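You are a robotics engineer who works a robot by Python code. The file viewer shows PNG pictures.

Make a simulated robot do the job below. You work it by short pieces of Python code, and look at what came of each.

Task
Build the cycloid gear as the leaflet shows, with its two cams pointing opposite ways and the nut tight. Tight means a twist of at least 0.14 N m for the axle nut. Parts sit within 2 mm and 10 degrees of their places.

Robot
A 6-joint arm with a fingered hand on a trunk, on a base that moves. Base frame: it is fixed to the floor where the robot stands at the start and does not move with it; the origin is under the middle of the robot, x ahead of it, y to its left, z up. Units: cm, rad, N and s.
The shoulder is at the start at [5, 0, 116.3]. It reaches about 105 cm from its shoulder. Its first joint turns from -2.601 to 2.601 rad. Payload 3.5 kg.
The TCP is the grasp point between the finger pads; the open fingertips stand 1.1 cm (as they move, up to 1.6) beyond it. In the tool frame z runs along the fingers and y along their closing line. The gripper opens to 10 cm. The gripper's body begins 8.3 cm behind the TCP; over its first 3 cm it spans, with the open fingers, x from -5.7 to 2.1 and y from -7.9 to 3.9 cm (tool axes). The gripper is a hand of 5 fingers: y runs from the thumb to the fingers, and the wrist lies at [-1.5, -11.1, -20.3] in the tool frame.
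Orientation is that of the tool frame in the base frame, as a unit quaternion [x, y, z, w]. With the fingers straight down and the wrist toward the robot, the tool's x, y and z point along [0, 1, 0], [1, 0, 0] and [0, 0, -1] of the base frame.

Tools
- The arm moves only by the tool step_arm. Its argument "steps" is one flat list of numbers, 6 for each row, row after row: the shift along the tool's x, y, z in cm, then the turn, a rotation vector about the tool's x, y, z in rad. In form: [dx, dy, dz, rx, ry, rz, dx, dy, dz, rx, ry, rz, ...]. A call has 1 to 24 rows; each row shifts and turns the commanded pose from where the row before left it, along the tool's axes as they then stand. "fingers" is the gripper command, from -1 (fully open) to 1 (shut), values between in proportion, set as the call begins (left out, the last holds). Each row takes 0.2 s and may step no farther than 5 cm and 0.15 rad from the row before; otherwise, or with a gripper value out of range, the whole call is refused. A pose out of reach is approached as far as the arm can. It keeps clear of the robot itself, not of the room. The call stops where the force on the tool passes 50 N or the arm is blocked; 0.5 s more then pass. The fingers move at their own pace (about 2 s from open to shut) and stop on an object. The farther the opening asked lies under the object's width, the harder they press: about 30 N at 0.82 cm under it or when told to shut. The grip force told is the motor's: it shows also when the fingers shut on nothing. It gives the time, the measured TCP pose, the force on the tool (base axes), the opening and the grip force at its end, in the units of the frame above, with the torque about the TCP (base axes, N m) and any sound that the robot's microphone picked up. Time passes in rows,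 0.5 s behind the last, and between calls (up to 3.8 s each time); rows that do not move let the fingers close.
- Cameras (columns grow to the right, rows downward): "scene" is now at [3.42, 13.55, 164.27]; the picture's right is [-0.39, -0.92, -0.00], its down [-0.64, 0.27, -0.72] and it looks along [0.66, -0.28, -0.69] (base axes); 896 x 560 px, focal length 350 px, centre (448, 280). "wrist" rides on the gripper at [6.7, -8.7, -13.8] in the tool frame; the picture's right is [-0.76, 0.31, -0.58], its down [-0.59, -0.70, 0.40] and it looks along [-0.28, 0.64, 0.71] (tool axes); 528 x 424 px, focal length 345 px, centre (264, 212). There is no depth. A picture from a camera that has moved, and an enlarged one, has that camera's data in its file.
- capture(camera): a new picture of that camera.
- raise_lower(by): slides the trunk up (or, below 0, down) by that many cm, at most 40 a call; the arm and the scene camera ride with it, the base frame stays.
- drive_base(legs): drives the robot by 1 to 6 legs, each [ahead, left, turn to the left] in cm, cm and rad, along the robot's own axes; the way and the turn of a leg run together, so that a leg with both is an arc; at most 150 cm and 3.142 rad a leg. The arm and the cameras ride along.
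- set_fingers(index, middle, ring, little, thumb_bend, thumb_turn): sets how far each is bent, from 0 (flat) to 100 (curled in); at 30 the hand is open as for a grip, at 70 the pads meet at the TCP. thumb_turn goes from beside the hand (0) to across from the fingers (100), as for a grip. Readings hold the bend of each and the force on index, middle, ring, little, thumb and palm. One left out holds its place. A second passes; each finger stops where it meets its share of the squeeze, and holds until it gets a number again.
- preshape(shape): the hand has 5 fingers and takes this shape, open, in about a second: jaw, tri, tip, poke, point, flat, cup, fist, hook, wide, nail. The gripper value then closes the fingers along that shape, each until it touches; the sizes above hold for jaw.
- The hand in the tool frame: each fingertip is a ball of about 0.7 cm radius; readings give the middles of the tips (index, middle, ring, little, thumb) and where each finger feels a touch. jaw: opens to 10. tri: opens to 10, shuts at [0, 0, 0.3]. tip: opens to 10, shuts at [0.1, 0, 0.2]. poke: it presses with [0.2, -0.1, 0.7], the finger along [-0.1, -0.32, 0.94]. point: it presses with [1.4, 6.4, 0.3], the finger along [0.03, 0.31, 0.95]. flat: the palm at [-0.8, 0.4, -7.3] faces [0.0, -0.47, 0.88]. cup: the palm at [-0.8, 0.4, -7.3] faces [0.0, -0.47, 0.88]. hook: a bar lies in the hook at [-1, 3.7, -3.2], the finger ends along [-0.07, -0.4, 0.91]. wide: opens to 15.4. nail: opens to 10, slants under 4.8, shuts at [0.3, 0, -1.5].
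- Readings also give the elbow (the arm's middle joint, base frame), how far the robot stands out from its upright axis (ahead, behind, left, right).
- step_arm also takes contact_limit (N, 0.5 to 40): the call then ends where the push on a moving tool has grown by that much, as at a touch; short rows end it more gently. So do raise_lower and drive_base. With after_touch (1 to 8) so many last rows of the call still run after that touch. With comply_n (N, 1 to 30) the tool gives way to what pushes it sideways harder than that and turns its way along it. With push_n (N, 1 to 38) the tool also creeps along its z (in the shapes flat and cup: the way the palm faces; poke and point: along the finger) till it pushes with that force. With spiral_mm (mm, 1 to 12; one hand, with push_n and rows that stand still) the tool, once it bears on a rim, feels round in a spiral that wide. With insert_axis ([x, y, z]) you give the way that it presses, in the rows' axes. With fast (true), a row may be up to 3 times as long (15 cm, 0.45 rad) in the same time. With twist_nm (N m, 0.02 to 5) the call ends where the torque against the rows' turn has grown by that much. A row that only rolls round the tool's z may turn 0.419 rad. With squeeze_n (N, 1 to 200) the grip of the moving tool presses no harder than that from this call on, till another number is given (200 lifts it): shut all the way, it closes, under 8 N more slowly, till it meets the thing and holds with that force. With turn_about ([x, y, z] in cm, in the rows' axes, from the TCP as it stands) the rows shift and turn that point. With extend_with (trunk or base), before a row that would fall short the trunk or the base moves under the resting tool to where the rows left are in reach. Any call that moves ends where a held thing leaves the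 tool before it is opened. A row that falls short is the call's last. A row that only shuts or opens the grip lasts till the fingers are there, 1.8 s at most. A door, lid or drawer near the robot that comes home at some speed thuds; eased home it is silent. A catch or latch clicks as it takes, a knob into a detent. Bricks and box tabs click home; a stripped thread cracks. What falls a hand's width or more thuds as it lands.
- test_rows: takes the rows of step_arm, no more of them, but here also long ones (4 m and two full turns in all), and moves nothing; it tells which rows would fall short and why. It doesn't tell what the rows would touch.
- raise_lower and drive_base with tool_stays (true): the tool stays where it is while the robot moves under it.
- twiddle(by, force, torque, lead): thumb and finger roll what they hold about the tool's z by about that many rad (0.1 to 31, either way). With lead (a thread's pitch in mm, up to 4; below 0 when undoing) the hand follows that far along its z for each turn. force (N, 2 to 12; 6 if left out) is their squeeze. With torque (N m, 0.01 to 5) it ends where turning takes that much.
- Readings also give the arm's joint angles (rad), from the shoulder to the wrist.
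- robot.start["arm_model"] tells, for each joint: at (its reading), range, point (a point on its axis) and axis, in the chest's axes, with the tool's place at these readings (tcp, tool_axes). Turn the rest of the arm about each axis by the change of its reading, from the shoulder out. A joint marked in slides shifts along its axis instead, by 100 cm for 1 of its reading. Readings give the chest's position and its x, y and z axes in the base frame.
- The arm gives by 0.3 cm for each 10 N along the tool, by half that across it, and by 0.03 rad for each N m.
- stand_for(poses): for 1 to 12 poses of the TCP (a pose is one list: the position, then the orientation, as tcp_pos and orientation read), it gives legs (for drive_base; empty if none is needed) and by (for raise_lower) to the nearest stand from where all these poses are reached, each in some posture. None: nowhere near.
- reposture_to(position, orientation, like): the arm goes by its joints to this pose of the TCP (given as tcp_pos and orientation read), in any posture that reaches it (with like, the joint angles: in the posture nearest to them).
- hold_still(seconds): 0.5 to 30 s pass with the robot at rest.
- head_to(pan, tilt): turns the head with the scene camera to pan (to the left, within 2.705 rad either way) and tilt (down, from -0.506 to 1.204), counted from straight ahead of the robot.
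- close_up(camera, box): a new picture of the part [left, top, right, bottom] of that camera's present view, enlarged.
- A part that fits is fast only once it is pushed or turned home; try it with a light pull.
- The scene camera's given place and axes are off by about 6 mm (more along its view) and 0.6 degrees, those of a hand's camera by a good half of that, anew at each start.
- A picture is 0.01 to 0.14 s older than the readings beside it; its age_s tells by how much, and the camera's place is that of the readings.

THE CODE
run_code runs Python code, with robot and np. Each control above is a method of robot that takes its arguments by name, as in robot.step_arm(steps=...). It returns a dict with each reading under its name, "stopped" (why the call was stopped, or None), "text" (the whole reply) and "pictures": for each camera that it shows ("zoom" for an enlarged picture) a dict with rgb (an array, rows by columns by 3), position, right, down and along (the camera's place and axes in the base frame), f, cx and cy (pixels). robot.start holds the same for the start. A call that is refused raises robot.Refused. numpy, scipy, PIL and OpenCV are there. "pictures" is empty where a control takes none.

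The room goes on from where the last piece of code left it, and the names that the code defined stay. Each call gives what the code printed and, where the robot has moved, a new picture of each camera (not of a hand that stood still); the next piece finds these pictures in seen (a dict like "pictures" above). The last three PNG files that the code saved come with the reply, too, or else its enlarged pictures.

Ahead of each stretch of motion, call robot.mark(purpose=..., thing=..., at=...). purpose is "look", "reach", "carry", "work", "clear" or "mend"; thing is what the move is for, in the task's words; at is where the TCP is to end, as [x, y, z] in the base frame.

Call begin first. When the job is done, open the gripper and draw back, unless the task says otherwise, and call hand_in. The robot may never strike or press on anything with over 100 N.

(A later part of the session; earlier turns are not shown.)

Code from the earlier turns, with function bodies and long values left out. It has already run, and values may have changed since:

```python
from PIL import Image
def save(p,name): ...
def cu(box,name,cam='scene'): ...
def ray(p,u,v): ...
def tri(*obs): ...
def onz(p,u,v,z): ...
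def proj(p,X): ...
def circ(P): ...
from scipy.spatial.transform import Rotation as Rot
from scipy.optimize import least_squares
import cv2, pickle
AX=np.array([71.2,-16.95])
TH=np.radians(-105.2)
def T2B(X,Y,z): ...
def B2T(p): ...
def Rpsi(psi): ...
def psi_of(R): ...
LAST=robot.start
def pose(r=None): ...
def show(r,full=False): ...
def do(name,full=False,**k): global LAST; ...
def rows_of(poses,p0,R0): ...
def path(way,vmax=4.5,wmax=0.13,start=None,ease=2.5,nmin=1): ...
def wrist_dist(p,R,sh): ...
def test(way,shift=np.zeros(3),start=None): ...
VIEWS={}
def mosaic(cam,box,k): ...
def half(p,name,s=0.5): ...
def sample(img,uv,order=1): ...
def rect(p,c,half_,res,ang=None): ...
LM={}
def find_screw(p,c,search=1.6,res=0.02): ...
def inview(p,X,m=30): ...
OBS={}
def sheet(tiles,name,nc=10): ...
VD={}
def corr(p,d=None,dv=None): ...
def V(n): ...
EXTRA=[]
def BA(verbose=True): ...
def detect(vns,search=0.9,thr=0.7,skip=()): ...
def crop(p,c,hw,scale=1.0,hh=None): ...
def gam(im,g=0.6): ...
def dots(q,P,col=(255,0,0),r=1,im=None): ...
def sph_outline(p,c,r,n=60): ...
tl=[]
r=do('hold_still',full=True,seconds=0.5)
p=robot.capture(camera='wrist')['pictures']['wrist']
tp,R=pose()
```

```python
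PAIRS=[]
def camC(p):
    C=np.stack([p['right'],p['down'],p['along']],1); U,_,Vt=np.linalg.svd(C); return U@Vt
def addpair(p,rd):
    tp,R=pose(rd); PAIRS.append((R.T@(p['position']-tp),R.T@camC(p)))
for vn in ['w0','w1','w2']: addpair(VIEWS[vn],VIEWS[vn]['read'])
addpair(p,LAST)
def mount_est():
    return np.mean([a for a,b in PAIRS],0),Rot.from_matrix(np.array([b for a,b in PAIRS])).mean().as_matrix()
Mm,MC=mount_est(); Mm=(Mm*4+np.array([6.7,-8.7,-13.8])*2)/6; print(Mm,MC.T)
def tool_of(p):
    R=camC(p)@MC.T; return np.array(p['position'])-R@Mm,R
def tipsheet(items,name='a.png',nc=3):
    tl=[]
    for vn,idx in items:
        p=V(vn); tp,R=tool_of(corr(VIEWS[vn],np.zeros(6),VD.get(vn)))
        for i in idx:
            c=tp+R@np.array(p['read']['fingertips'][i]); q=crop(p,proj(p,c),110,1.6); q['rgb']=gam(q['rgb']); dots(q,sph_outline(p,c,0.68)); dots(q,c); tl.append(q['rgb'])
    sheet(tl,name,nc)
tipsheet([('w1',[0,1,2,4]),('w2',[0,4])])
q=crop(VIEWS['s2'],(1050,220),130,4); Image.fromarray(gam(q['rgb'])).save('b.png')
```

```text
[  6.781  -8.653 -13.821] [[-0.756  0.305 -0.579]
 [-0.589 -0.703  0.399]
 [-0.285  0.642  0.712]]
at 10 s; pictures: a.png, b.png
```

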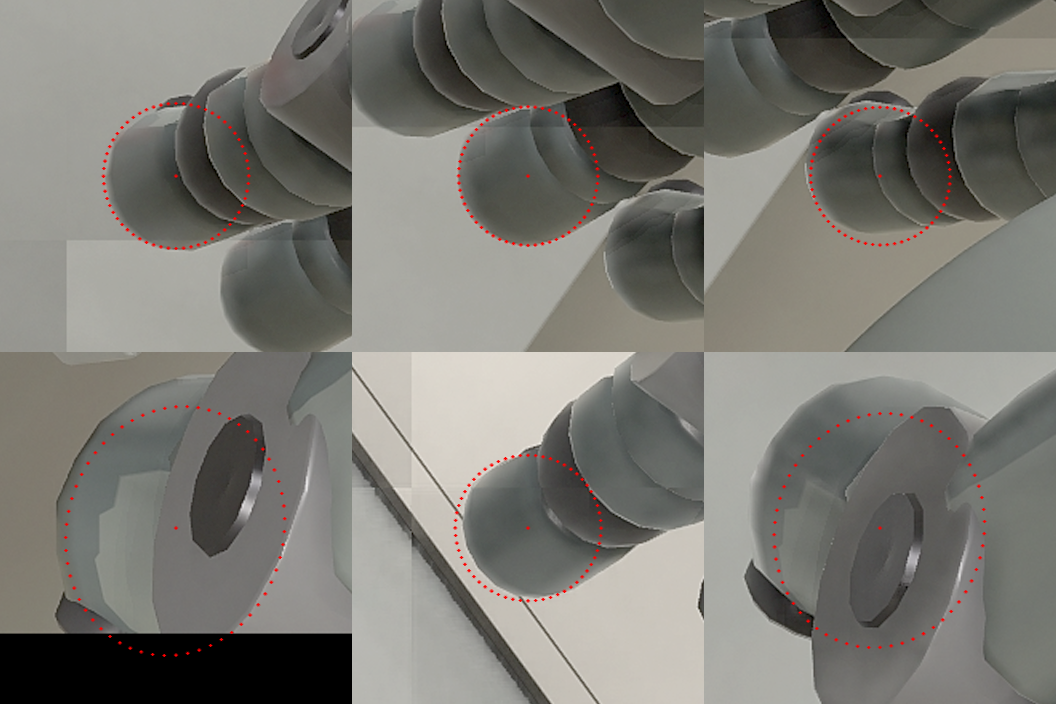

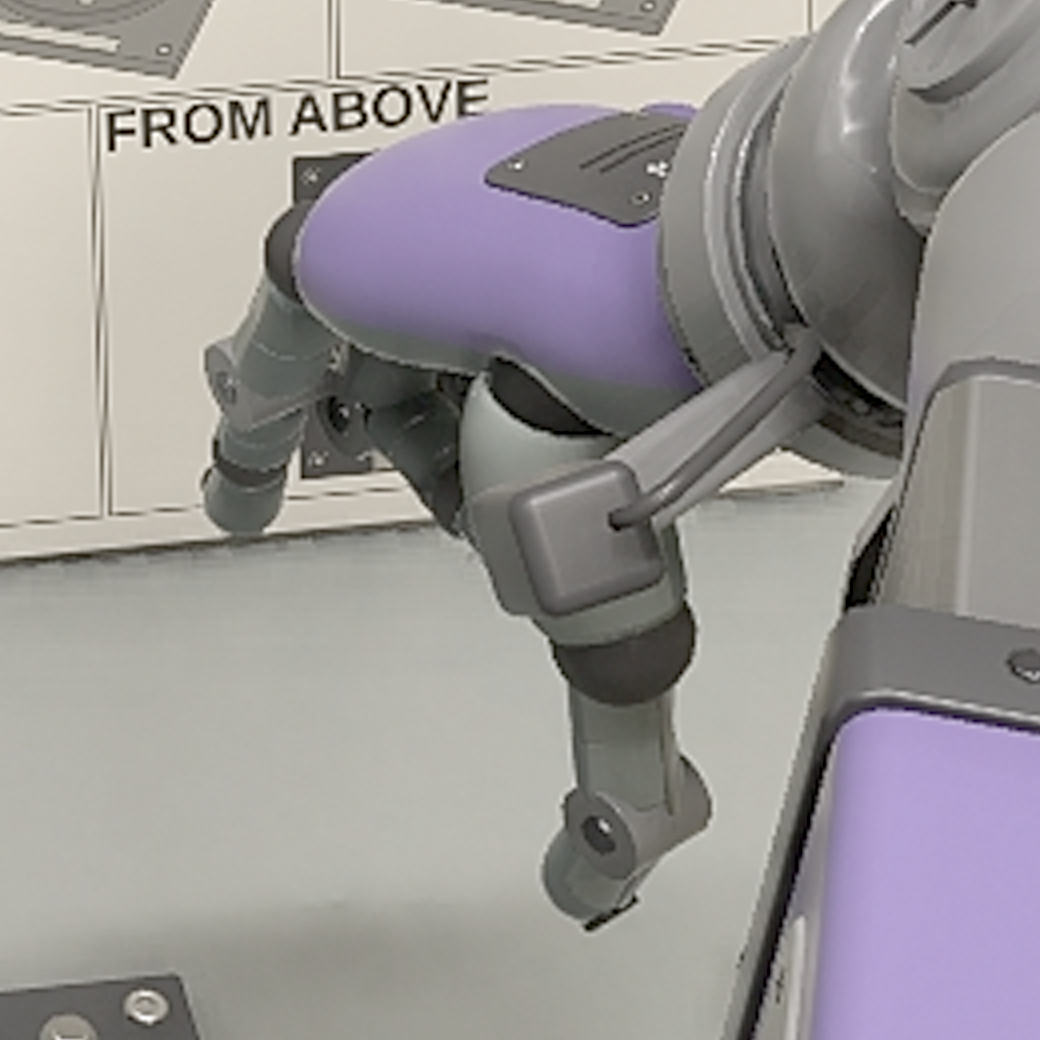

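```python
def mosaic(cam,box,k):
    W,H=(528,424) if cam=='wrist' else (896,560)
    full=robot.capture(camera=cam)['pictures'][cam]['rgb'].astype(np.float32)
    tw,th=W/k,H/k
    x0,y0,x1,y1=box; nx=min(k,int(np.ceil((x1-x0)/tw-1e-6))); ny=min(k,int(np.ceil((y1-y0)/th-1e-6)))
    x0=int(min(max(x0,0),W-nx*tw)); y0=int(min(max(y0,0),H-ny*th))
    out=np.zeros((ny*H,nx*W,3),np.uint8); first=None; chk=0; ps=[]
    for j in range(ny):
        for i in range(nx):
            b=[x0+i*tw,y0+j*th,x0+(i+1)*tw,y0+(j+1)*th]
            p=robot.close_up(camera=cam,box=b)['pictures']['zoom']; ps.append(p)
            ref=full[int(round(b[1])):int(round(b[3])),int(round(b[0])):int(round(b[2]))]; t_=p['rgb'].astype(np.float32)
            sm=cv2.resize(t_,ref.shape[1::-1],interpolation=cv2.INTER_AREA); g=np.median((ref+3)/(sm+3),axis=(0,1))
            out[j*H:(j+1)*H,i*W:(i+1)*W]=np.clip(t_*g,0,255)
            if first is None: first=p
            chk=max(chk,abs(p['cx']+i*W-first['cx']),abs(p['cy']+j*H-first['cy']),abs(p['f']-first['f']))
    mv=np.abs(ps[0]['position']-ps[-1]['position']).max()
    if chk>0.3 or mv>0.025: print('mosaic mismatch',chk,mv)
    q=dict(first); q['rgb']=out; q['cam']=cam
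    for key in ('position','right','down','along'): q[key]=np.mean([p[key] for p in ps],0)
    q['read']={a:b for a,b in LAST.items() if a not in('pictures','arm_model')}; return q
def setT():
    global AX,TH
    AX=np.mean([LM[n][:2] for n in ('bFL','bFR','bBR','bBL')],0); e=LM['bFR']-LM['bFL']+LM['bBR']-LM['bBL']; TH=np.arctan2(e[1],e[0])
setT()
def RT(): return Rot.from_rotvec([0,0,TH]).as_matrix()
def ppose(x):  # part pose in table frame: X,Y,z,yaw deg,tiltX deg,tiltY deg
    x=np.r_[x,np.zeros(6-len(x))]
    return T2B(*x[:3]),RT()@Rot.from_rotvec(np.radians([x[4],x[5],0])).as_matrix()@Rot.from_rotvec([0,0,np.radians(x[3])]).as_matrix()
# curves in the part frame; e = camera position in the part frame
def c_circle(c,r,n=36,e=None,side=None,rng=None):
    a=np.linspace(0,2*np.pi,n,endpoint=False)
    if side is not None:
        b=np.arctan2(e[1]-c[1],e[0]-c[0]); a=b+(0 if side=='near' else np.pi)+np.radians(np.linspace(-(rng or 75),(rng or 75),n))
    return np.array(c)+r*np.stack([np.cos(a),np.sin(a),0*a],1),np.stack([-np.sin(a),np.cos(a),0*a],1)
def c_line(a,b,n=8,m=0.1):
    a=np.array(a,float);b=np.array(b,float);t=np.linspace(m,1-m,n)[:,None]; return a+(b-a)*t,np.tile((b-a)/np.linalg.norm(b-a),(n,1))
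def c_sil(c,r,z0,z1,e,n=8):
    d=np.array(e[:2])-c[:2]; D=np.linalg.norm(d); b=np.arctan2(d[1],d[0]); h=np.arccos(min(r/D,1))
    return cat([c_line([c[0]+r*np.cos(b+s*h),c[1]+r*np.sin(b+s*h),z0],[c[0]+r*np.cos(b+s*h),c[1]+r*np.sin(b+s*h),z1],n,0) for s in(1,-1)])
def cat(L): return np.vstack([l[0] for l in L]),np.vstack([l[1] for l in L])
def place(model,pp_,p,*a):
    o,R=pp_; e=R.T@(p['position']-o); P,T=model(e,*a); return o+P@R.T,T@R.T
def feat(p):
    return cv2.GaussianBlur(np.sqrt(p['rgb'].astype(np.float32)+6),(0,0),1.0)
def efit(fn,x0,views,wins=(.15,.08,.04,.025),masks=None,prior=None,thr=0.06,name='a.png',zoom=None,verbose=True,featf=None):
    # fn(x,view)-> 3D points, tangents (base frame)
    x=np.array(x0,float); Fs=[(featf or feat)(p) for p in views]
    for w in wins:
        M=[]
        for k,(p,F) in enumerate(zip(views,Fs)):
            P,T=fn(x,p); uv=proj(p,P); t=proj(p,P+0.01*T)-uv; t/=np.linalg.norm(t,axis=1)[:,None]+1e-12; nrm=np.stack([-t[:,1],t[:,0]],1)
            sc=p['f']/np.mean((P-p['position'])@p['along']); W=max(w*sc,1.5); s=np.arange(-W-1,W+1.01,0.25)
            G=0
            for o in(-1.5,0,1.5):
                Q=uv[:,None]+s[None,:,None]*nrm[:,None]+o*t[:,None]; G=G+np.stack([sample(F[...,c],Q) for c in range(F.shape[2])],-1)/3
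            D=np.linalg.norm(np.gradient(G,0.25,axis=1),axis=2); loc=np.zeros_like(D,bool); loc[:,1:-1]=(D[:,1:-1]>=D[:,:-2])&(D[:,1:-1]>D[:,2:])
            Dm=cv2.GaussianBlur(D.astype(np.float32),(0,0),sigmaX=2,sigmaY=0.01); loc[:,1:-1]=(Dm[:,1:-1]>=Dm[:,:-2])&(Dm[:,1:-1]>Dm[:,2:])
            S=Dm*loc*np.exp(-0.5*(s/W)**2); j=S.argmax(1); ok=S.max(1)>thr
            h,w_=F.shape[:2]; ok&=(uv[:,0]>3)&(uv[:,0]<w_-3)&(uv[:,1]>3)&(uv[:,1]<h-3)
            if masks and masks[k] is not None: ok&=masks[k](p,P,uv)
            M.append((ok,uv+s[j][:,None]*nrm,nrm,np.hypot(0.35,0.008*sc),sc))
        def res(x):
            r=[(((proj(p,fn(x,p)[0])-m[1])*m[2]).sum(1)/m[3])[m[0]] for p,m in zip(views,M)]
            return np.concatenate(r+([prior(x)] if prior else []))
        s_=least_squares(res,x,loss='cauchy',f_scale=max(1.,w/0.04),x_scale='jac',diff_step=None); x=s_.x
    sd=np.sqrt(np.diag(np.linalg.pinv(s_.jac.T@s_.jac)))*2; tl=[]
    for p,m in zip(views,M):
        P,_=fn(x,p); uv=proj(p,P); e=((uv-m[1])*m[2]).sum(1)/m[3]; good=m[0]&(abs(e)<2.5)
        if verbose: print('  pts',len(P),'matched',m[0].sum(),'inliers',good.sum(),'rms mm %.3f'%(np.sqrt(np.mean(e[good]**2))*m[3]/m[4]*10))
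        h,w_=p['rgb'].shape[:2]; lo=np.maximum(uv.min(0),0); hi=np.minimum(uv.max(0),[w_,h]); hw=(hi-lo).max()*0.56; Z=zoom or (900 if len(views)==1 else 640 if len(views)==2 else 480)
        q=crop(p,(lo+hi)/2,hw,Z/2/hw+1e-6); q['rgb']=gam(q['rgb'],0.75); dots(q,P[good],(0,255,0),1.1); dots(q,P[~good],(255,0,0),1.1); tl.append(q['rgb'][:Z,:Z])
    if name: sheet(tl,name,min(len(tl),3))
    if verbose: print('  x',x,'\n  sd',sd)
    return x
q=crop(V('w2'),(330,940),130,3.5); Image.fromarray(gam(q['rgb'],.75)).save('b.png')
w2=V('w2'); s1=V('s1')
for n,a,b in [('axle top',(w2,343,883),(s1,893.5,365)),('pin72',(w2,591,880),(s1,898.5,333.5)),('pin0',(w2,490,1170),(s1,957.5,378)),('pin-72',(w2,70,1175),(s1,925.5,434.5))]:
    X,e=tri(a,b); print(n,B2T(X),e)
```

```text
axle top [-0.008 -0.025 87.41 ] [0.0010715264097735872, 0.0010715264097654702]
pin72 [ 1.444  4.578 85.165] [0.0011670243537447507, 0.0011670243537477741]
pin0 [ 4.776 -0.014 85.154] [0.019212656627779604, 0.01921265662778278]
pin-72 [ 1.447 -4.619 85.297] [0.02117184932317918, 0.021171849323184184]
at 10 s; pictures: b.png
```

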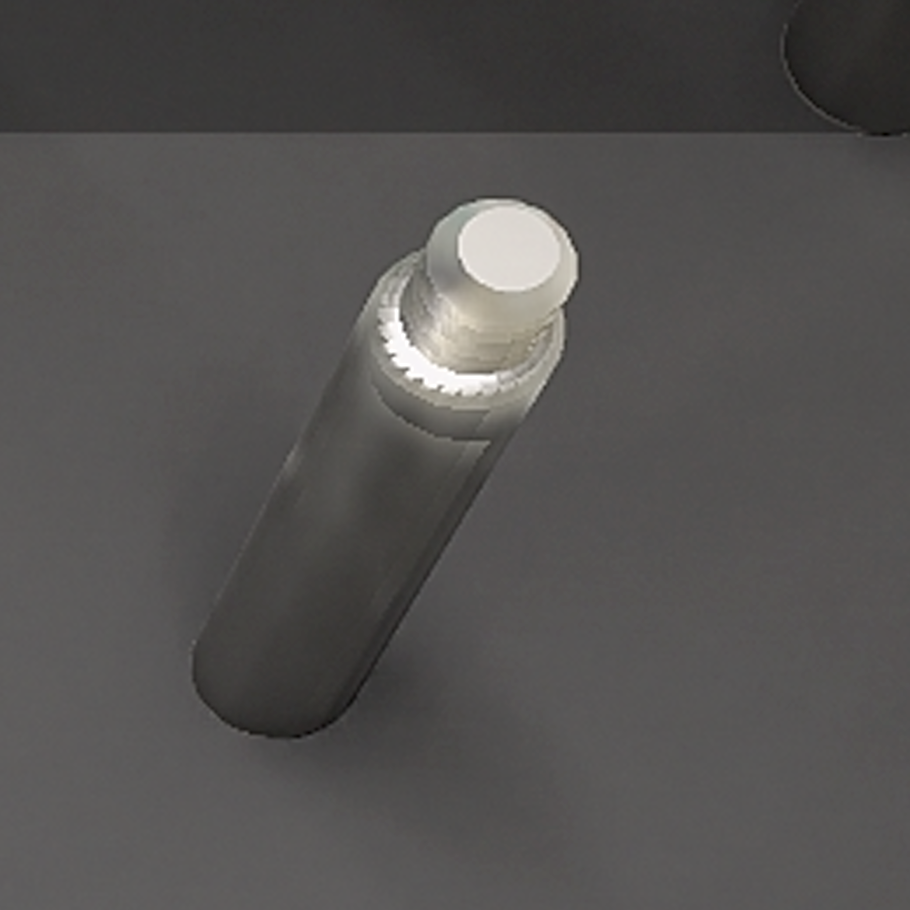

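```python
VIEWS['w2']=mosaic('wrist',[0,0,528,424],4); detect(['w2']); BA(); setT()
w2=V('w2'); s1=V('s1')
def m_base(e,R=4.8,rp=.52,rt=.3,zt=85.2,zf=81.8,za=87.4,ra=.4,rf=6.0):
    L=[]
    for k in range(10):
        c=R*np.array([np.cos(k*np.pi/5),np.sin(k*np.pi/5)])
        L+=[c_circle([*c,zt],rt,12),c_sil(c,rp,zf+.3,zt-.5,e,6),c_circle([*c,zf],rp,5,e,'near',60)]
    L+=[c_circle([0,0,za],.185,12),c_sil(np.zeros(2),ra,zf+.3,za-1.2,e,12),c_circle([0,0,zf],ra,7,e,'near',60)]
    return cat(L)
xb=efit(lambda x,p:place(m_base,ppose([x[0],x[1],0,x[2]]),p,*x[3:]),[0,0,0,4.8,.52,.3,85.2,81.7,87.4,.39],[w2,s1],wins=(.12,.08,.05,.03),thr=0.04)
```

```text
cost 13.926009297507932 142
wrist [-0.063 -0.217 -0.08 ] [0.13  0.029 0.09 ] +- [0.267 0.304 0.299] [0.139 0.153 0.106]
scene [0.336 0.007 1.103] [-0.395 -0.491 -0.199] +- [0.308 0.309 0.314] [0.111 0.116 0.088]
base ctr [ 70.521 -16.039  81.039] side 13.216853319492602 ang -104.86381379637938 z d,c 80.69029519055917 80.69854896287973 sd [0.308 0.302 0.302]
  pts 333 matched 264 inliers 232 rms mm 0.102
  pts 333 matched 305 inliers 264 rms mm 0.257
  x [ 0.009 -0.002  0.075  4.803  0.498  0.359 85.227 81.92  87.593  0.392] 
  sd [0.004 0.006 0.036 0.004 0.003 0.003 0.016 0.028 0.032 0.005]
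at 13 s; pictures: a.png
```

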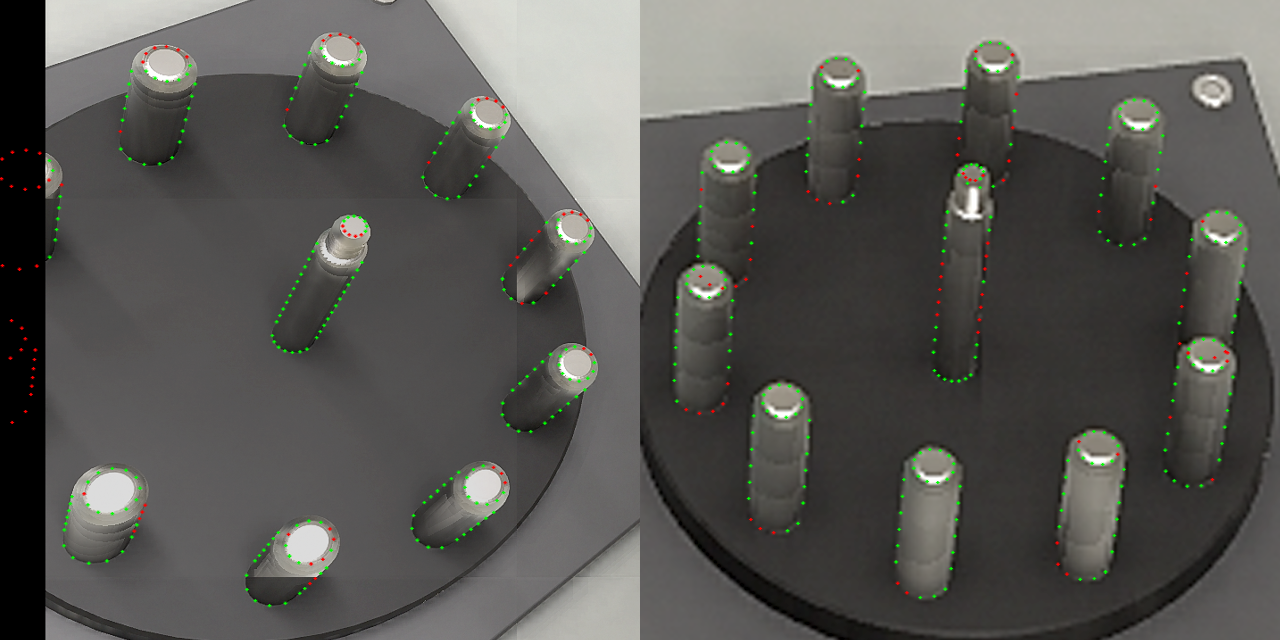

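```python
def m_plate(e,Rp=2.8,rp=.34,h=3.3,R=3.65,t=.65,rh=.44,rt=.22):
    L=[]; C=[Rp*np.array([np.cos(k*np.pi/3),np.sin(k*np.pi/3)]) for k in range(6)]
    for c in C: L+=[c_sil(c,rp,t+.15,h-.35,e,8),c_circle([*c,t],rp,5,e,'near',60),c_circle([*c,h],rt,4,e,'far',40)]
    L+=[c_circle([0,0,t],R,40,e,'far',85),c_circle([0,0,t],R,20,e,'near',70),c_circle([0,0,0],R,24,e,'near',70),c_circle([0,0,t],rh,16)]
    return cat(L)
s0=V('s0'); s1=V('s1'); ZT=80.2
print(B2T(onz(s1,447.5,213.5,ZT+.65)))
X0=B2T(onz(s1,447.5,213.5,ZT+.65))
xp=efit(lambda x,p:place(m_plate,ppose([x[0],x[1],ZT,x[2]]),p,*x[3:]),[X0[0],X0[1],-10.7,2.8,.34,3.3,3.65,.65],[s0,s1],wins=(.2,.12,.08,.06))
```

```text
[-32.371  25.966  80.85 ]
  pts 250 matched 236 inliers 219 rms mm 0.296
  pts 250 matched 240 inliers 228 rms mm 0.277
  x [-32.349  25.735 -10.715   2.847   0.321   3.463   3.68    0.762] 
  sd [0.009 0.038 0.14  0.007 0.005 0.037 0.012 0.037]
at 13 s; pictures: a.png
```

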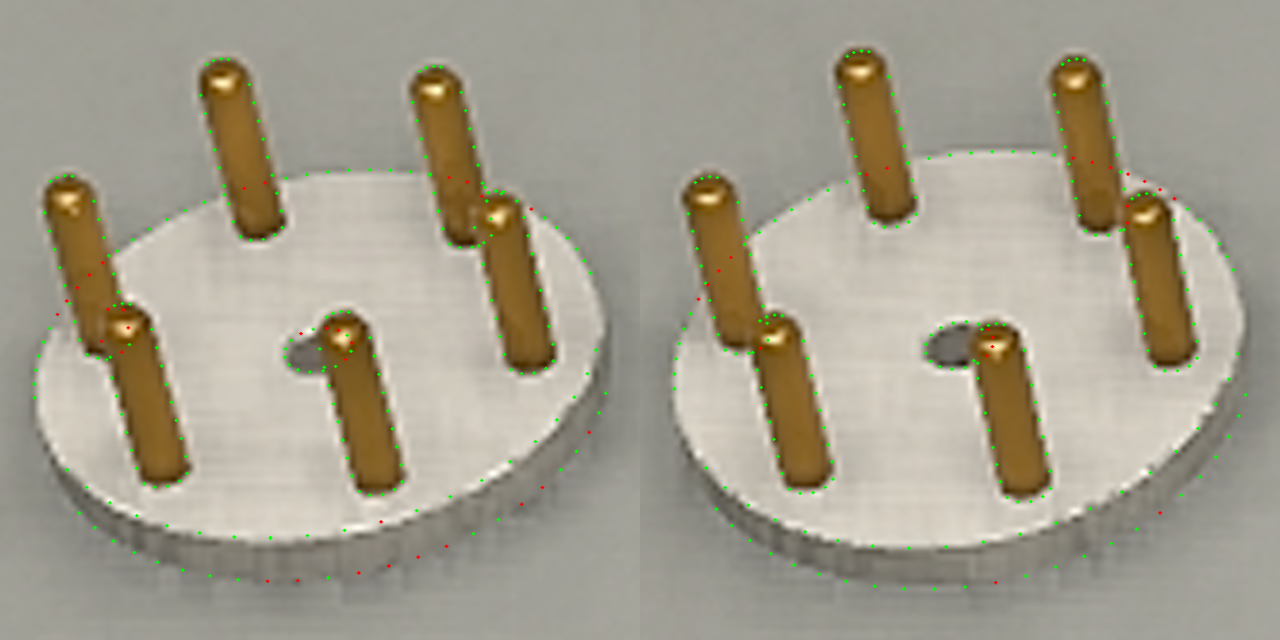

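```python
def here():
    p=robot.capture(camera='wrist')['pictures']['wrist']; return tool_of(p)
def tell():
    p,R=here(); print('tool T',B2T(p),'psi %.2f'%psi_of(R),'z-axis(T) deg',np.degrees(RT().T@R[:,2])[:2]); return p,R
def go(way,vmax=4.5,wmax=0.13,ease=2.5,nmin=1,check=True,full=False,tail=0,**k):
    rows,ps_=path(way,vmax,wmax,here(),ease,nmin); rows+=[0.]*6*tail
    assert len(rows)<=24*6,len(rows)//6
    if check:
        t=robot.test_rows(steps=rows)['text']
        if not t.startswith('every row'): print(t); raise RuntimeError('unreachable')
    return do('step_arm',full=full,steps=rows,**k)
def fing(r=None):
    r=r or LAST; print('bend',r['bend'],'ff',r['finger forces'],'tips',r['fingertips']); 
    for k in r:
        if k not in robot.start and k!='pictures': print('  ',k,':',r[k])
robot.mark(purpose='reach',thing='output plate with six pins',at=list(T2B(-32.35,25.8,83.2)))
r=go([(T2B(-19,7,93.5),Rpsi(110.5)),(T2B(-29.5,18,90),Rpsi(109.6)),(T2B(-32.35,25.8,86.8),Rpsi(109.3))]); fing()
```

```text
t 16.9 stop: None tcp [103.75   8.47  86.78] T [-32.212  25.83   86.78 ] psi 109.32 z-axis [-0.004  0.001 -1.   ] F [-1.1, 0.1, -0.3] M [0.01, 0.03, 0.01] open 8.94 grip 0.0
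bend [38.0, 91.0, 94.0, 96.0, 37.0, 99.0] ff [0.0, 0.1, 0.0, 0.0, 0.0, 0.0] tips [[0.07, 4.78, 0.25], [-0.9, -1.21, -3.24], [-2.35, -1.57, -4.11], [-3.26, -1.61, -5.0], [-0.03, -4.98, 0.28]]
   joints allow a turn about the tool's z of : [1.222, -0.873]
at 17 s; pictures: scene, wrist
```

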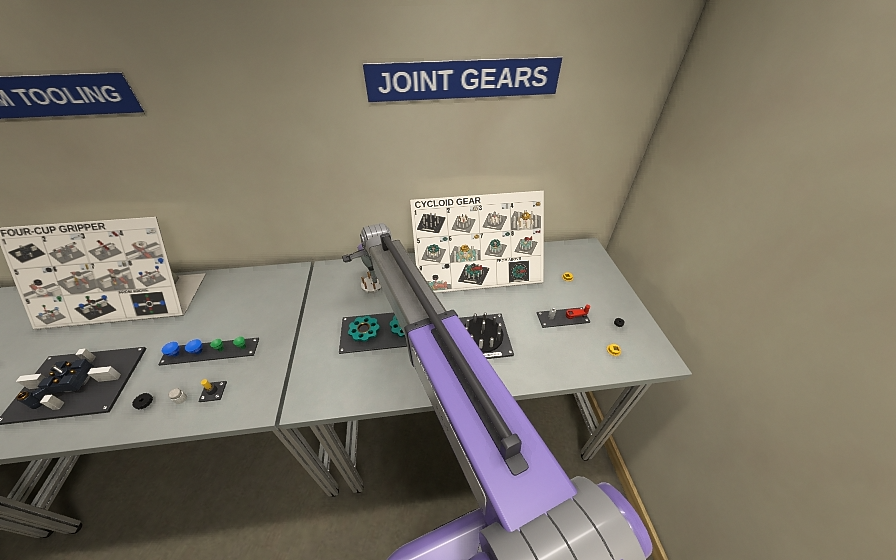

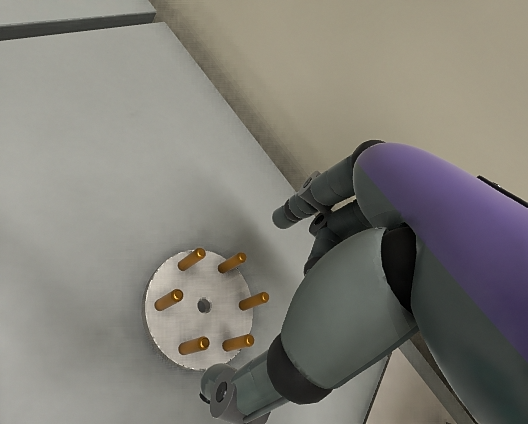

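```python
def shot(name,X,hw_cm,cam='wrist',kmax=6):
    # one enlarged picture round the point X
    W,H=(528,424) if cam=='wrist' else (896,560)
    p=robot.capture(camera=cam)['pictures'][cam]; p['cam']=cam; c=corr(p); u,v=proj(c,X); hw=hw_cm*p['f']/((X-c['position'])@c['along']); hh=max(hw,H/kmax/2); hw=hh*W/H
    u=min(max(u,hw),W-hw); v=min(max(v,hh),H-hh)
    q=robot.close_up(camera=cam,box=[float(u-hw),float(v-hh),float(u+hw),float(v+hh)])['pictures']['zoom']; q['cam']=cam; q['read']={a:b for a,b in LAST.items() if a not in('pictures','arm_model')}
    VIEWS[name]=q; return V(name)
def wshot(name,X,hw_cm,k=4):
    p=robot.capture(camera='wrist')['pictures']['wrist']; p['cam']='wrist'; c=corr(p); u,v=proj(c,X); hw=hw_cm*p['f']/((X-c['position'])@c['along'])
    nx=min(k,int(np.ceil(2*hw/(528/k)))); ny=min(k,int(np.ceil(2*hw/(424/k))))
    VIEWS[name]=mosaic('wrist',[u-nx*264/k,v-ny*212/k,u+nx*264/k,v+ny*212/k],k); addpair(VIEWS[name],LAST); return V(name)
tell()
w3=wshot('w3',T2B(-32.35,25.8,82),5)
def m_plate(e,Rp=2.8,rp=.3,h=3.3,R=3.68,t=.6,rh=.44,rt=.17):
    L=[]; C=[Rp*np.array([np.cos(k*np.pi/3),np.sin(k*np.pi/3)]) for k in range(6)]
    for c in C: L+=[c_sil(c,rp,t+.15,h-.35,e,8),c_circle([*c,t],rp,5,e,'near',60),c_circle([*c,h],rt,4,e,'far',40)]
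    L+=[c_circle([0,0,t],R,40,e,'far',85),c_circle([0,0,t],R,20,e,'near',70),c_circle([0,0,t],rh,16)]
    return cat(L)
x=efit(lambda x,p:place(m_plate,ppose(x[:4]),p,*x[4:]),[-32.35,25.8,80.25,-10.7,2.83,.3,3.3,3.68,.6,.44],[w3,s0,s1],wins=(.3,.2,.12,.08,.05),prior=lambda x:np.array([(x[8]-.6)/.001]))
save(w3,'b.png')
```

```text
tool T [-32.208  25.731  86.707] psi 109.42 z-axis(T) deg [-0.06  -0.322]
  pts 226 matched 200 inliers 181 rms mm 0.106
  pts 226 matched 157 inliers 130 rms mm 0.345
  pts 226 matched 171 inliers 140 rms mm 0.331
  x [-32.392  25.9    79.781 -10.626   2.881   0.334   3.775   3.743   0.6     0.429] 
  sd [0.004 0.012 0.024 0.076 0.005 0.003 0.024 0.006 0.002 0.009]
at 19 s; pictures: a.png, b.png
```

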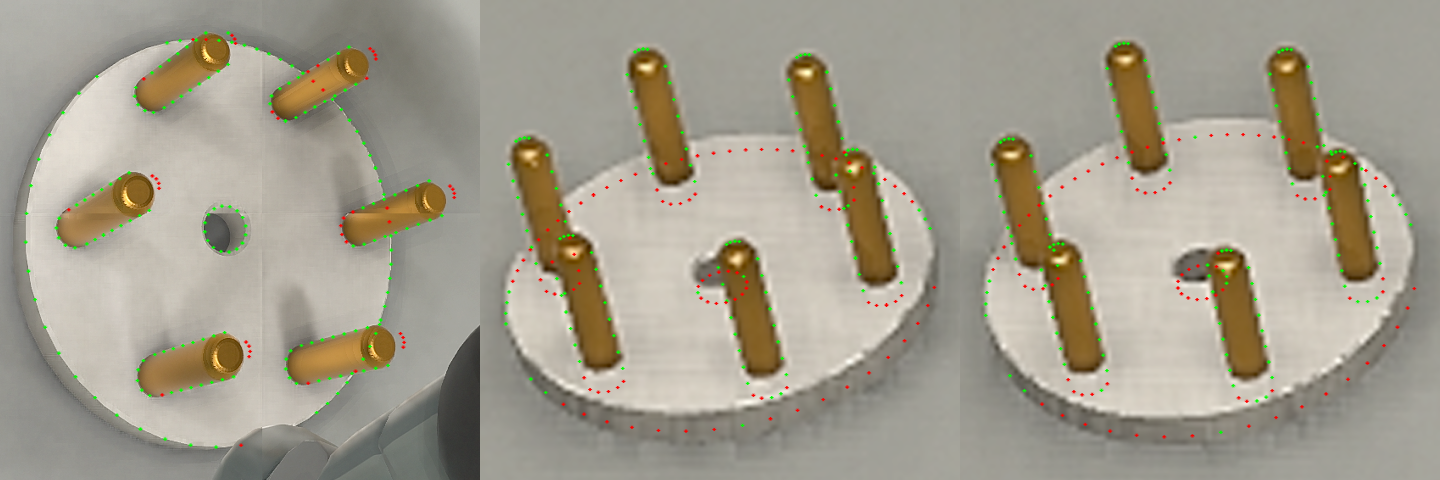

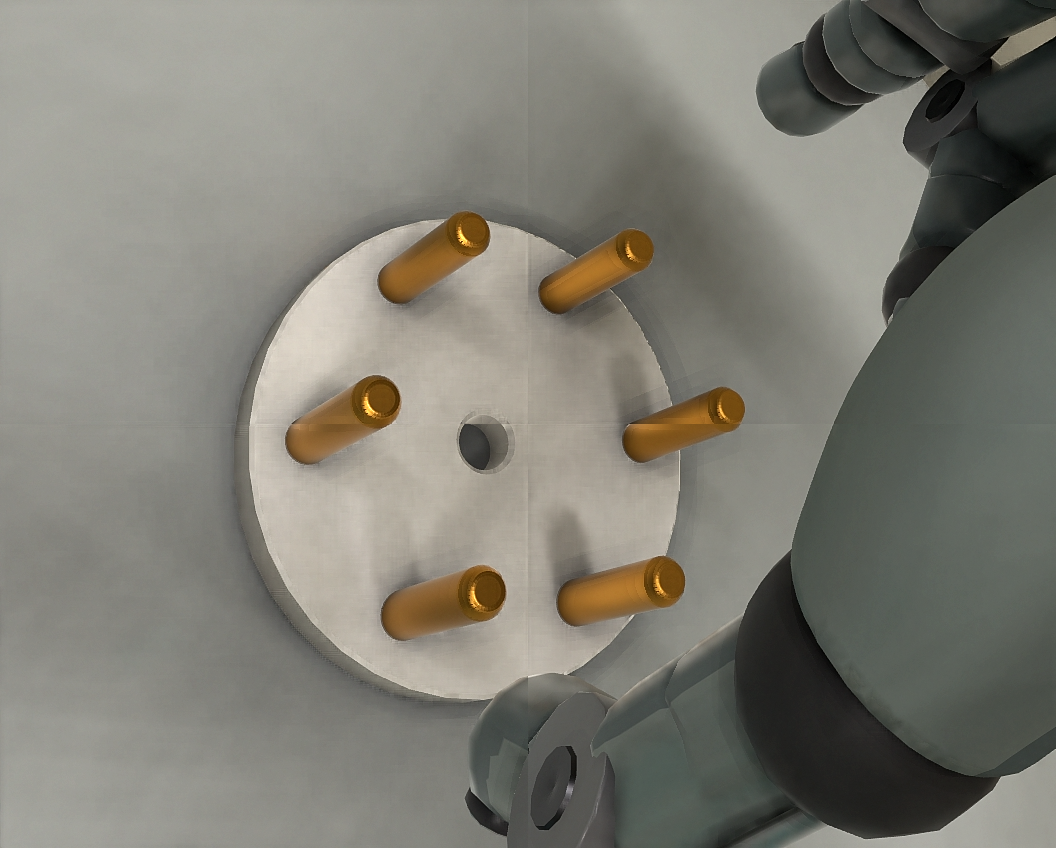

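```python
x=efit(lambda x,p:place(m_plate,ppose(x[:4]),p,2.8,*x[4:]),[-32.39,25.75,80.3,-10.7,.32,3.2,3.64,.6,.48,.2],[w3],wins=(.2,.12,.08,.05,.03),prior=lambda x:np.array([(x[7]-.6)/.001,(x[9]-.2)/.01]))
```

```text
pts 226 matched 218 inliers 215 rms mm 0.100
  x [-32.506  25.575  80.414 -10.56    0.328   3.264   3.626   0.6     0.418   0.263] 
  sd [0.006 0.015 0.031 0.078 0.003 0.049 0.007 0.002 0.011 0.026]
at 19 s; pictures: a.png
```

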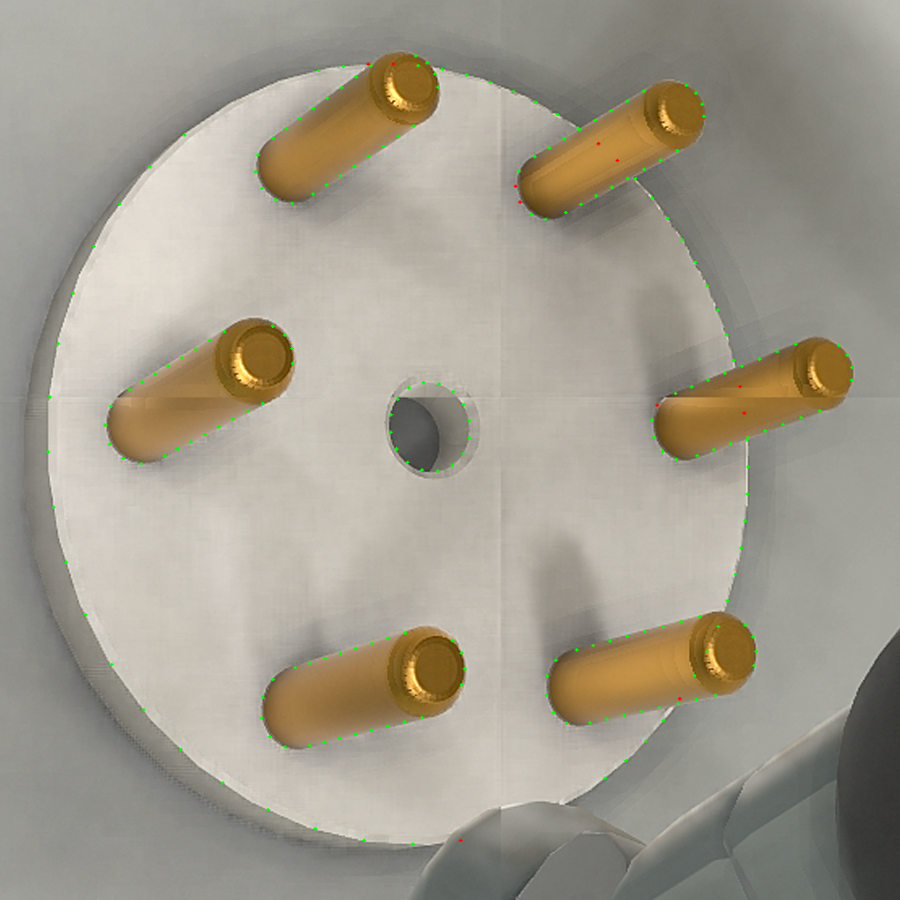

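```python
PD=(2.8,.328,3.26,3.626,.6,.42,.26)
for vn,x0 in [('w3',x[:4]),('s0',[-32.35,25.7,80.4,-10.7]),('s1',[-32.35,25.7,80.4,-10.7])]:
    p=V(vn); xx=efit(lambda x,p:place(m_plate,ppose(x),p,*PD),x0,[p],wins=(.15,.1,.06,.04),name=None); o,R=ppose(xx)
    for k in (0,2,4):
        X=o+R@np.array([2.8*np.cos(k*np.pi/3),2.8*np.sin(k*np.pi/3),.6]); OBS[(vn,'p%d'%k)]=proj(p,X); LM.setdefault('p%d'%k,X)
def m_tip(p,c,r,dirv,rng=85,n=24):
    # the half of the ball's outline that faces along dirv
    d=c-p['position']; D=np.linalg.norm(d); d=d/D; a=dirv-d*(dirv@d); a/=np.linalg.norm(a); b=np.cross(d,a); t=np.radians(np.linspace(-rng,rng,n))[:,None]
    return c-d*r*r/D+r*np.sqrt(1-r*r/D/D)*(np.cos(t)*a+np.sin(t)*b),-np.sin(t)*a+np.cos(t)*b
TIPOBS=[]
def addtip(vn,i,dirt,r0=.63,name=None,rng=85):
    p=V(vn); tp,R=tool_of(corr(VIEWS[vn],np.zeros(6),VD.get(vn))); ct=np.array(p['read']['fingertips'][i]); c=tp+R@ct
    xx=efit(lambda x,p:m_tip(p,c+x[0]*p['right']+x[1]*p['down'],x[2],R@np.array(dirt,float),rng),[0,0,r0],[p],wins=(.12,.08,.04),name=name,prior=lambda x:np.array([(x[2]-r0)/.01]))
    cc=c+xx[0]*p['right']+xx[1]*p['down']-p['position']; cc=camC(p).T@cc; TIPOBS.append((ct,cc[:2]/cc[2]))
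addtip('w1',0,(0,0.1,1)); addtip('w1',1,(0,0.1,1)); addtip('w3',0,(0,-0.1,1),name='a.png')
def tipres(c,L,cams):
    d=c['wrist']; C=MC@Rot.from_rotvec(d[3:]).as_matrix(); o=Mm+MC@d[:3]; r=[]
    for ct,uv in TIPOBS:
        cc=C.T@(ct-o); r+=list((cc[:2]-uv*cc[2])/0.04)
    return r
EXTRA[:]=[tipres,lambda c,L,cams:[(L['p0'][2]-L['p2'][2])/.01,(L['p0'][2]-L['p4'][2])/.01]]
BA(); setT(); w3=V('w3')
print([B2T(LM['p%d'%k]) for k in (0,2,4)],np.linalg.norm(LM['p0']-LM['p2'])/3**.5,np.linalg.norm(LM['p0']-LM['p4'])/3**.5)
xp=efit(lambda x,p:place(m_plate,ppose(x),p,*PD),x[:4],[w3],wins=(.15,.1,.06,.03),name=None); tell()
```

```text
pts 226 matched 221 inliers 213 rms mm 0.099
  x [-32.506  25.574  80.421 -10.563] 
  sd [0.004 0.008 0.015 0.076]
  pts 226 matched 213 inliers 205 rms mm 0.262
  x [-32.029  24.343  81.494 -10.76 ] 
  sd [0.057 0.258 0.214 0.194]
  pts 226 matched 218 inliers 209 rms mm 0.257
  x [-32.149  24.527  81.534 -10.736] 
  sd [0.037 0.208 0.198 0.19 ]
  pts 24 matched 24 inliers 23 rms mm 0.067
  x [0.035 0.025 0.675] 
  sd [0.022 0.017 0.02 ]
  pts 24 matched 24 inliers 23 rms mm 0.060
  x [ 0.006 -0.014  0.689] 
  sd [0.019 0.015 0.018]
  pts 24 matched 24 inliers 24 rms mm 0.049
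  x [ 0.071 -0.025  0.671] 
  sd [0.015 0.012 0.013]
cost 18.012100541828524 174
wrist [-0.097 -0.193 -0.171] [ 0.176  0.006 -0.023] +- [0.06  0.055 0.289] [0.131 0.142 0.084]
scene [0.476 0.092 1.05 ] [-0.413 -0.585 -0.312] +- [0.184 0.208 0.301] [0.105 0.09  0.065]
base ctr [ 70.382 -15.973  81.055] side 13.208129621019784 ang -104.71829162759148 z d,c 80.7035366929941 80.71753330948336 sd [0.213 0.094 0.209]
[array([-29.569,  25.37 ,  80.777]), array([-33.304,  28.576,  80.777]), array([-34.214,  23.735,  80.778])] 2.8416803354102296 2.8433984919426663
  pts 226 matched 219 inliers 214 rms mm 0.095
  x [-32.416  25.74   80.472 -10.587] 
  sd [0.004 0.008 0.015 0.074]
tool T [-32.114  25.964  86.707] psi 109.27 z-axis(T) deg [-0.061 -0.322]
at 21 s; pictures: a.png
```

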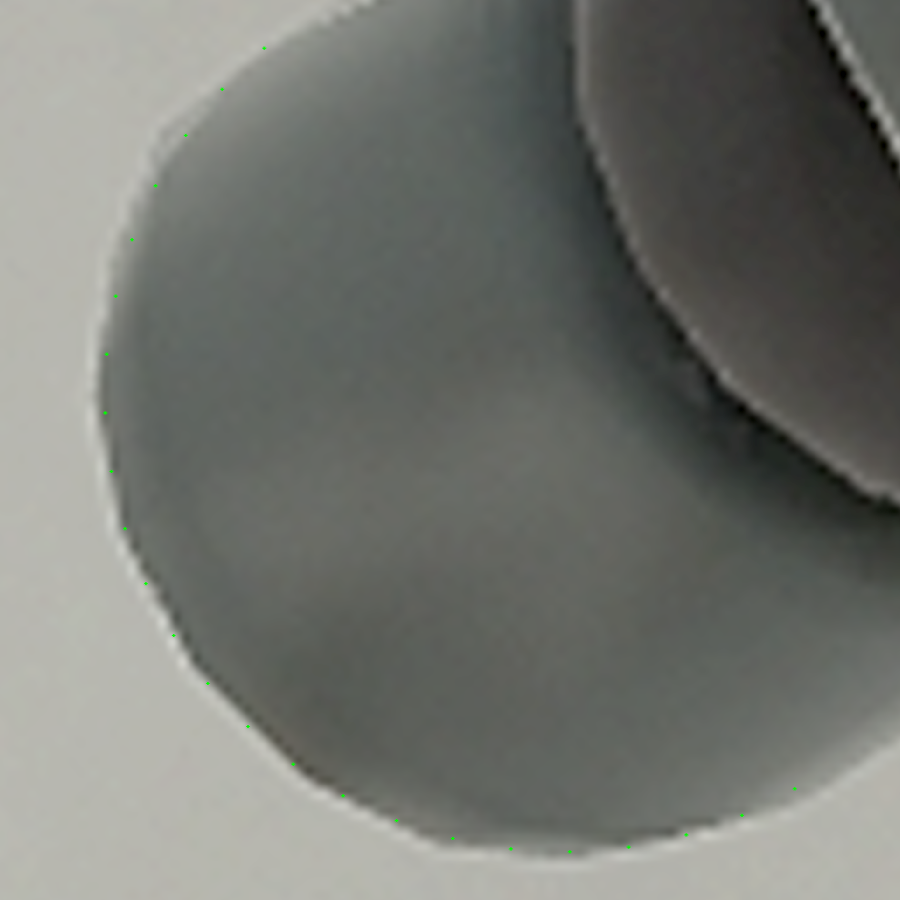

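```python
PD=(2.845,.333,3.31,3.684,.6,.427,.264)
xp=efit(lambda x,p:place(m_plate,ppose(x),p,*PD),[-32.33,25.9,80.17,-10.6],[w3],wins=(.15,.1,.06,.03),name=None)
Rg=Rpsi(120+xp[3]); pg=T2B(xp[0],xp[1],xp[2]+3.31-.65+.28)-Rg@np.array([0.02,-0.08,0])
r=go([(pg,Rg)],vmax=1.2,ease=2); tell()
w4=wshot('w4',T2B(xp[0],xp[1],82),5)
x4=efit(lambda x,p:place(m_plate,ppose(x),p,*PD),xp,[w4],wins=(.15,.1,.06,.03))
tp,R=tool_of(VIEWS['w4']); o,Ro=ppose(x4)
for k in (2,5): print('pin',k,'in tool',R.T@(o+Ro@np.array([2.845*np.cos(k*np.pi/3),2.845*np.sin(k*np.pi/3),3.31])-tp))
```

```text
pts 226 matched 219 inliers 215 rms mm 0.098
  x [-32.36   25.904  80.152 -10.582] 
  sd [0.004 0.008 0.015 0.074]
t 24.5 stop: None tcp [103.82   8.81  83.08] T [-32.465  26.045  83.08 ] psi 109.18 z-axis [ 0.003 -0.003 -1.   ] F [0.0, 0.5, 0.0] M [-0.01, 0.0, 0.02] open 8.94 grip 0.0
tool T [-32.623  26.011  83.054] psi 109.34 z-axis(T) deg [0.066 0.172]
  pts 226 matched 187 inliers 171 rms mm 0.100
  x [-32.43   25.97   80.085 -10.518] 
  sd [0.004 0.011 0.016 0.081]
pin 2 in tool [-0.151  2.742 -0.315]
pin 5 in tool [-0.166 -2.948 -0.33 ]
at 25 s; pictures: scene, wrist, a.png
```

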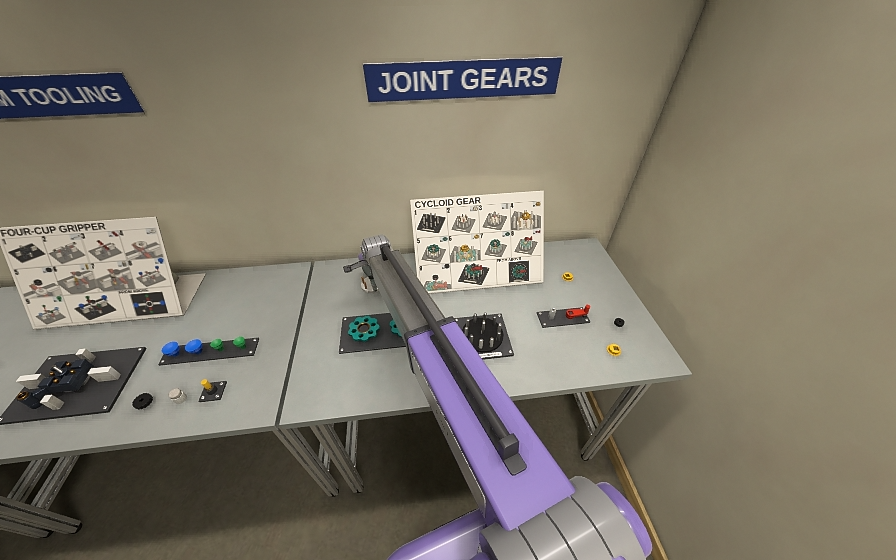

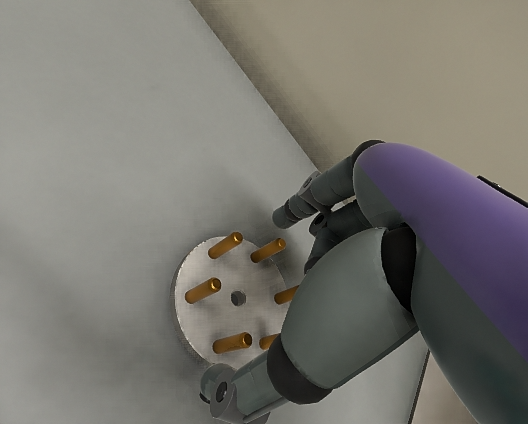

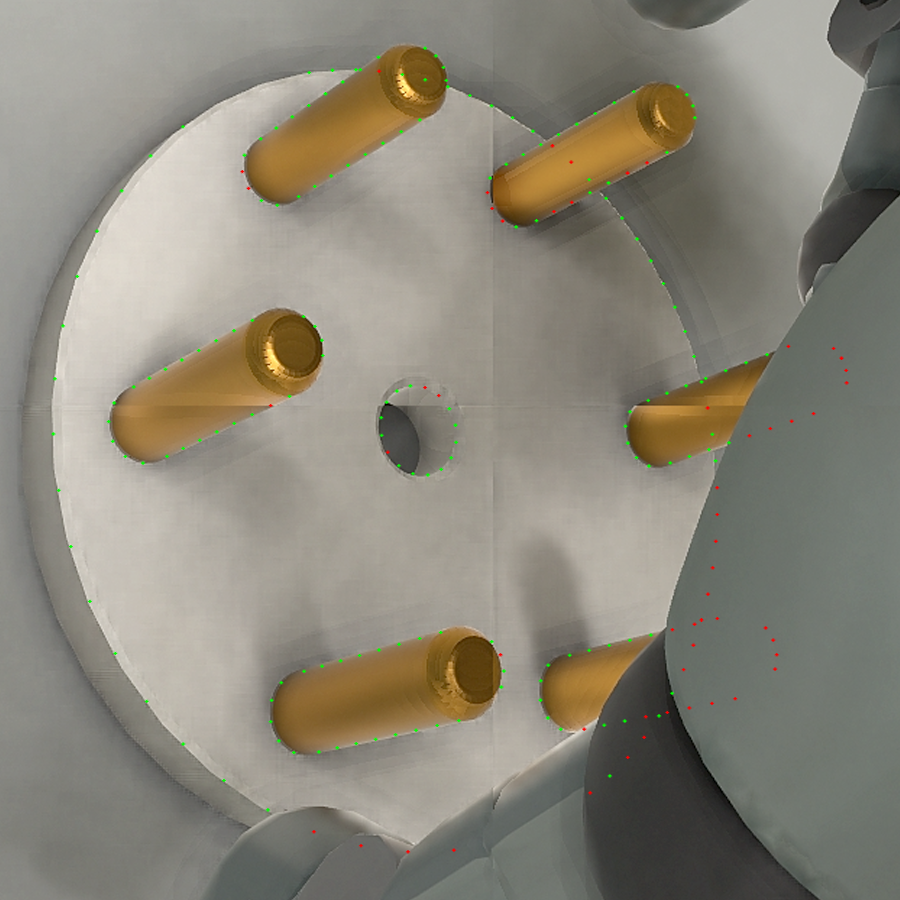

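```python
tell()
w4=wshot('w4',T2B(xp[0],xp[1],82),5)
x4=efit(lambda x,p:place(m_plate,ppose(x),p,*PD),xp,[w4],wins=(.15,.1,.06,.03),name=None)
tp,R=tool_of(VIEWS['w4']); o,Ro=ppose(x4)
for k in (2,5): print('pin',k,'in tool',R.T@(o+Ro@np.array([2.845*np.cos(k*np.pi/3),2.845*np.sin(k*np.pi/3),3.31])-tp))
print(mount_est()[0],np.std([a for a,b in PAIRS],0))
```

```text
tool T [-32.614  26.016  83.096] psi 109.33 z-axis(T) deg [0.058 0.185]
  pts 226 matched 180 inliers 166 rms mm 0.107
  x [-32.434  25.964  80.068 -10.544] 
  sd [0.005 0.011 0.016 0.095]
pin 2 in tool [-0.147  2.738 -0.275]
pin 5 in tool [-0.159 -2.952 -0.29 ]
[  6.837  -8.652 -13.822] [0.074 0.06  0.035]
at 27 s; pictures: 139_zoom.png, 140_zoom.png, 141_zoom.png
```

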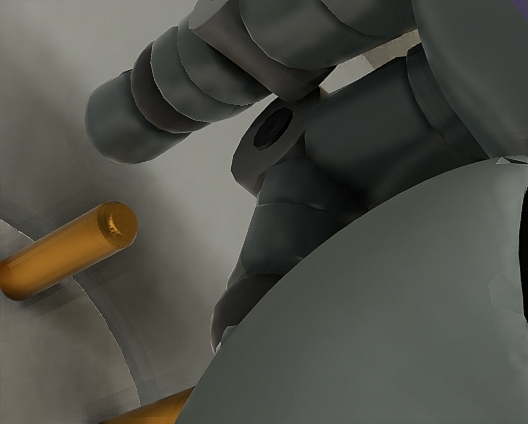

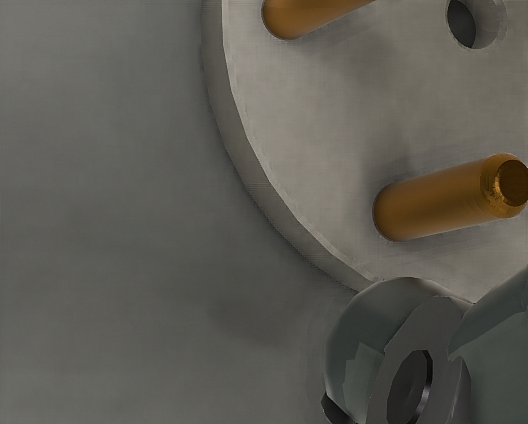

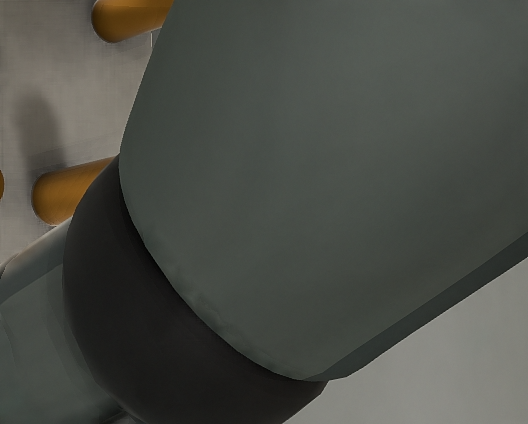

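```python
do('step_arm',steps=[-0.17,-0.02,0.12,0,0,0],fingers=-0.45); fing()
do('step_arm',steps=[0]*6,fingers=1,squeeze_n=10,full=True)
Image.new('RGB',(8,8)).save('z.png')
```

```text
t 29.5 stop: None tcp [103.72   8.69  83.09] T [-32.323  25.978  83.09 ] psi 109.18 z-axis [ 0.003 -0.003 -1.   ] F [0.7, 0.0, 0.0] M [0.0, 0.02, -0.01] open 7.77 grip 0.1
bend [40.0, 91.0, 94.0, 96.0, 39.0, 99.0] ff [0.1, 0.0, 0.0, 0.0, 0.1, 0.0] tips [[0.12, 4.45, 0.28], [-0.9, -1.21, -3.24], [-2.35, -1.57, -4.11], [-3.26, -1.61, -5.0], [0.01, -4.37, 0.28]]
   joints allow a turn about the tool's z of : [1.047, -0.873]
t 30.7 stop: None tcp [103.73   8.69  83.08] T [-32.326  25.988  83.08 ] psi 109.18 z-axis [ 0.002 -0.004 -1.   ] F [-0.8, -0.9, 0.5] M [0.01, 0.05, -0.01] open 5.56 grip 10.3
time_s: 30.7
tcp_pos: [103.73, 8.69, 83.08]
orientation: [0.679, 0.734, -0.001, 0.002]
wrist_force: [-0.8, -0.9, 0.5]
mean force: [-0.31, -0.16, -0.04]
moment: [0.01, 0.05, -0.01]
opening: 5.56
finger_force: 10.3
shape: tip
bend: [48.0, 98.0, 99.0, 100.0, 46.0, 100.0]
finger forces: [9.8, 0.0, 0.0, 0.0, 10.2, 0.0]
fingertips: [[0.01, 3.29, 0.39], [-0.89, -1.52, -4.14], [-2.37, -1.88, -4.99], [-3.04, -1.77, -5.94], [0.0, -4.01, 0.29]]
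touch: [[-0.15, 2.98, 0.14], -, -, -, [0.06, -3.52, 0.27]]
joint angles: [-0.044, 1.401, 0.0, 0.278, 0.026, -0.754, -0.049]
elbow: [82.88, 5.87, 105.47]
joints allow a turn about the tool's z of: [1.047, -0.873]
trunk travel left (down, up): [-65.8, 5.2]
robot x, y, heading: [13.06, 3.0, 0.004]
stands out: [94.9, 34.4, 31.0, 31.0]
chest position: [13.26, 3.05, 116.3]
chest axes: [[1.0, 0.0001, -0.0012], [-0.0001, 1.0, -0.0007], [0.0012, 0.0007, 1.0]]
head pan, tilt: [-0.396, 0.766]
at 31 s; pictures: scene, wrist, z.png
```

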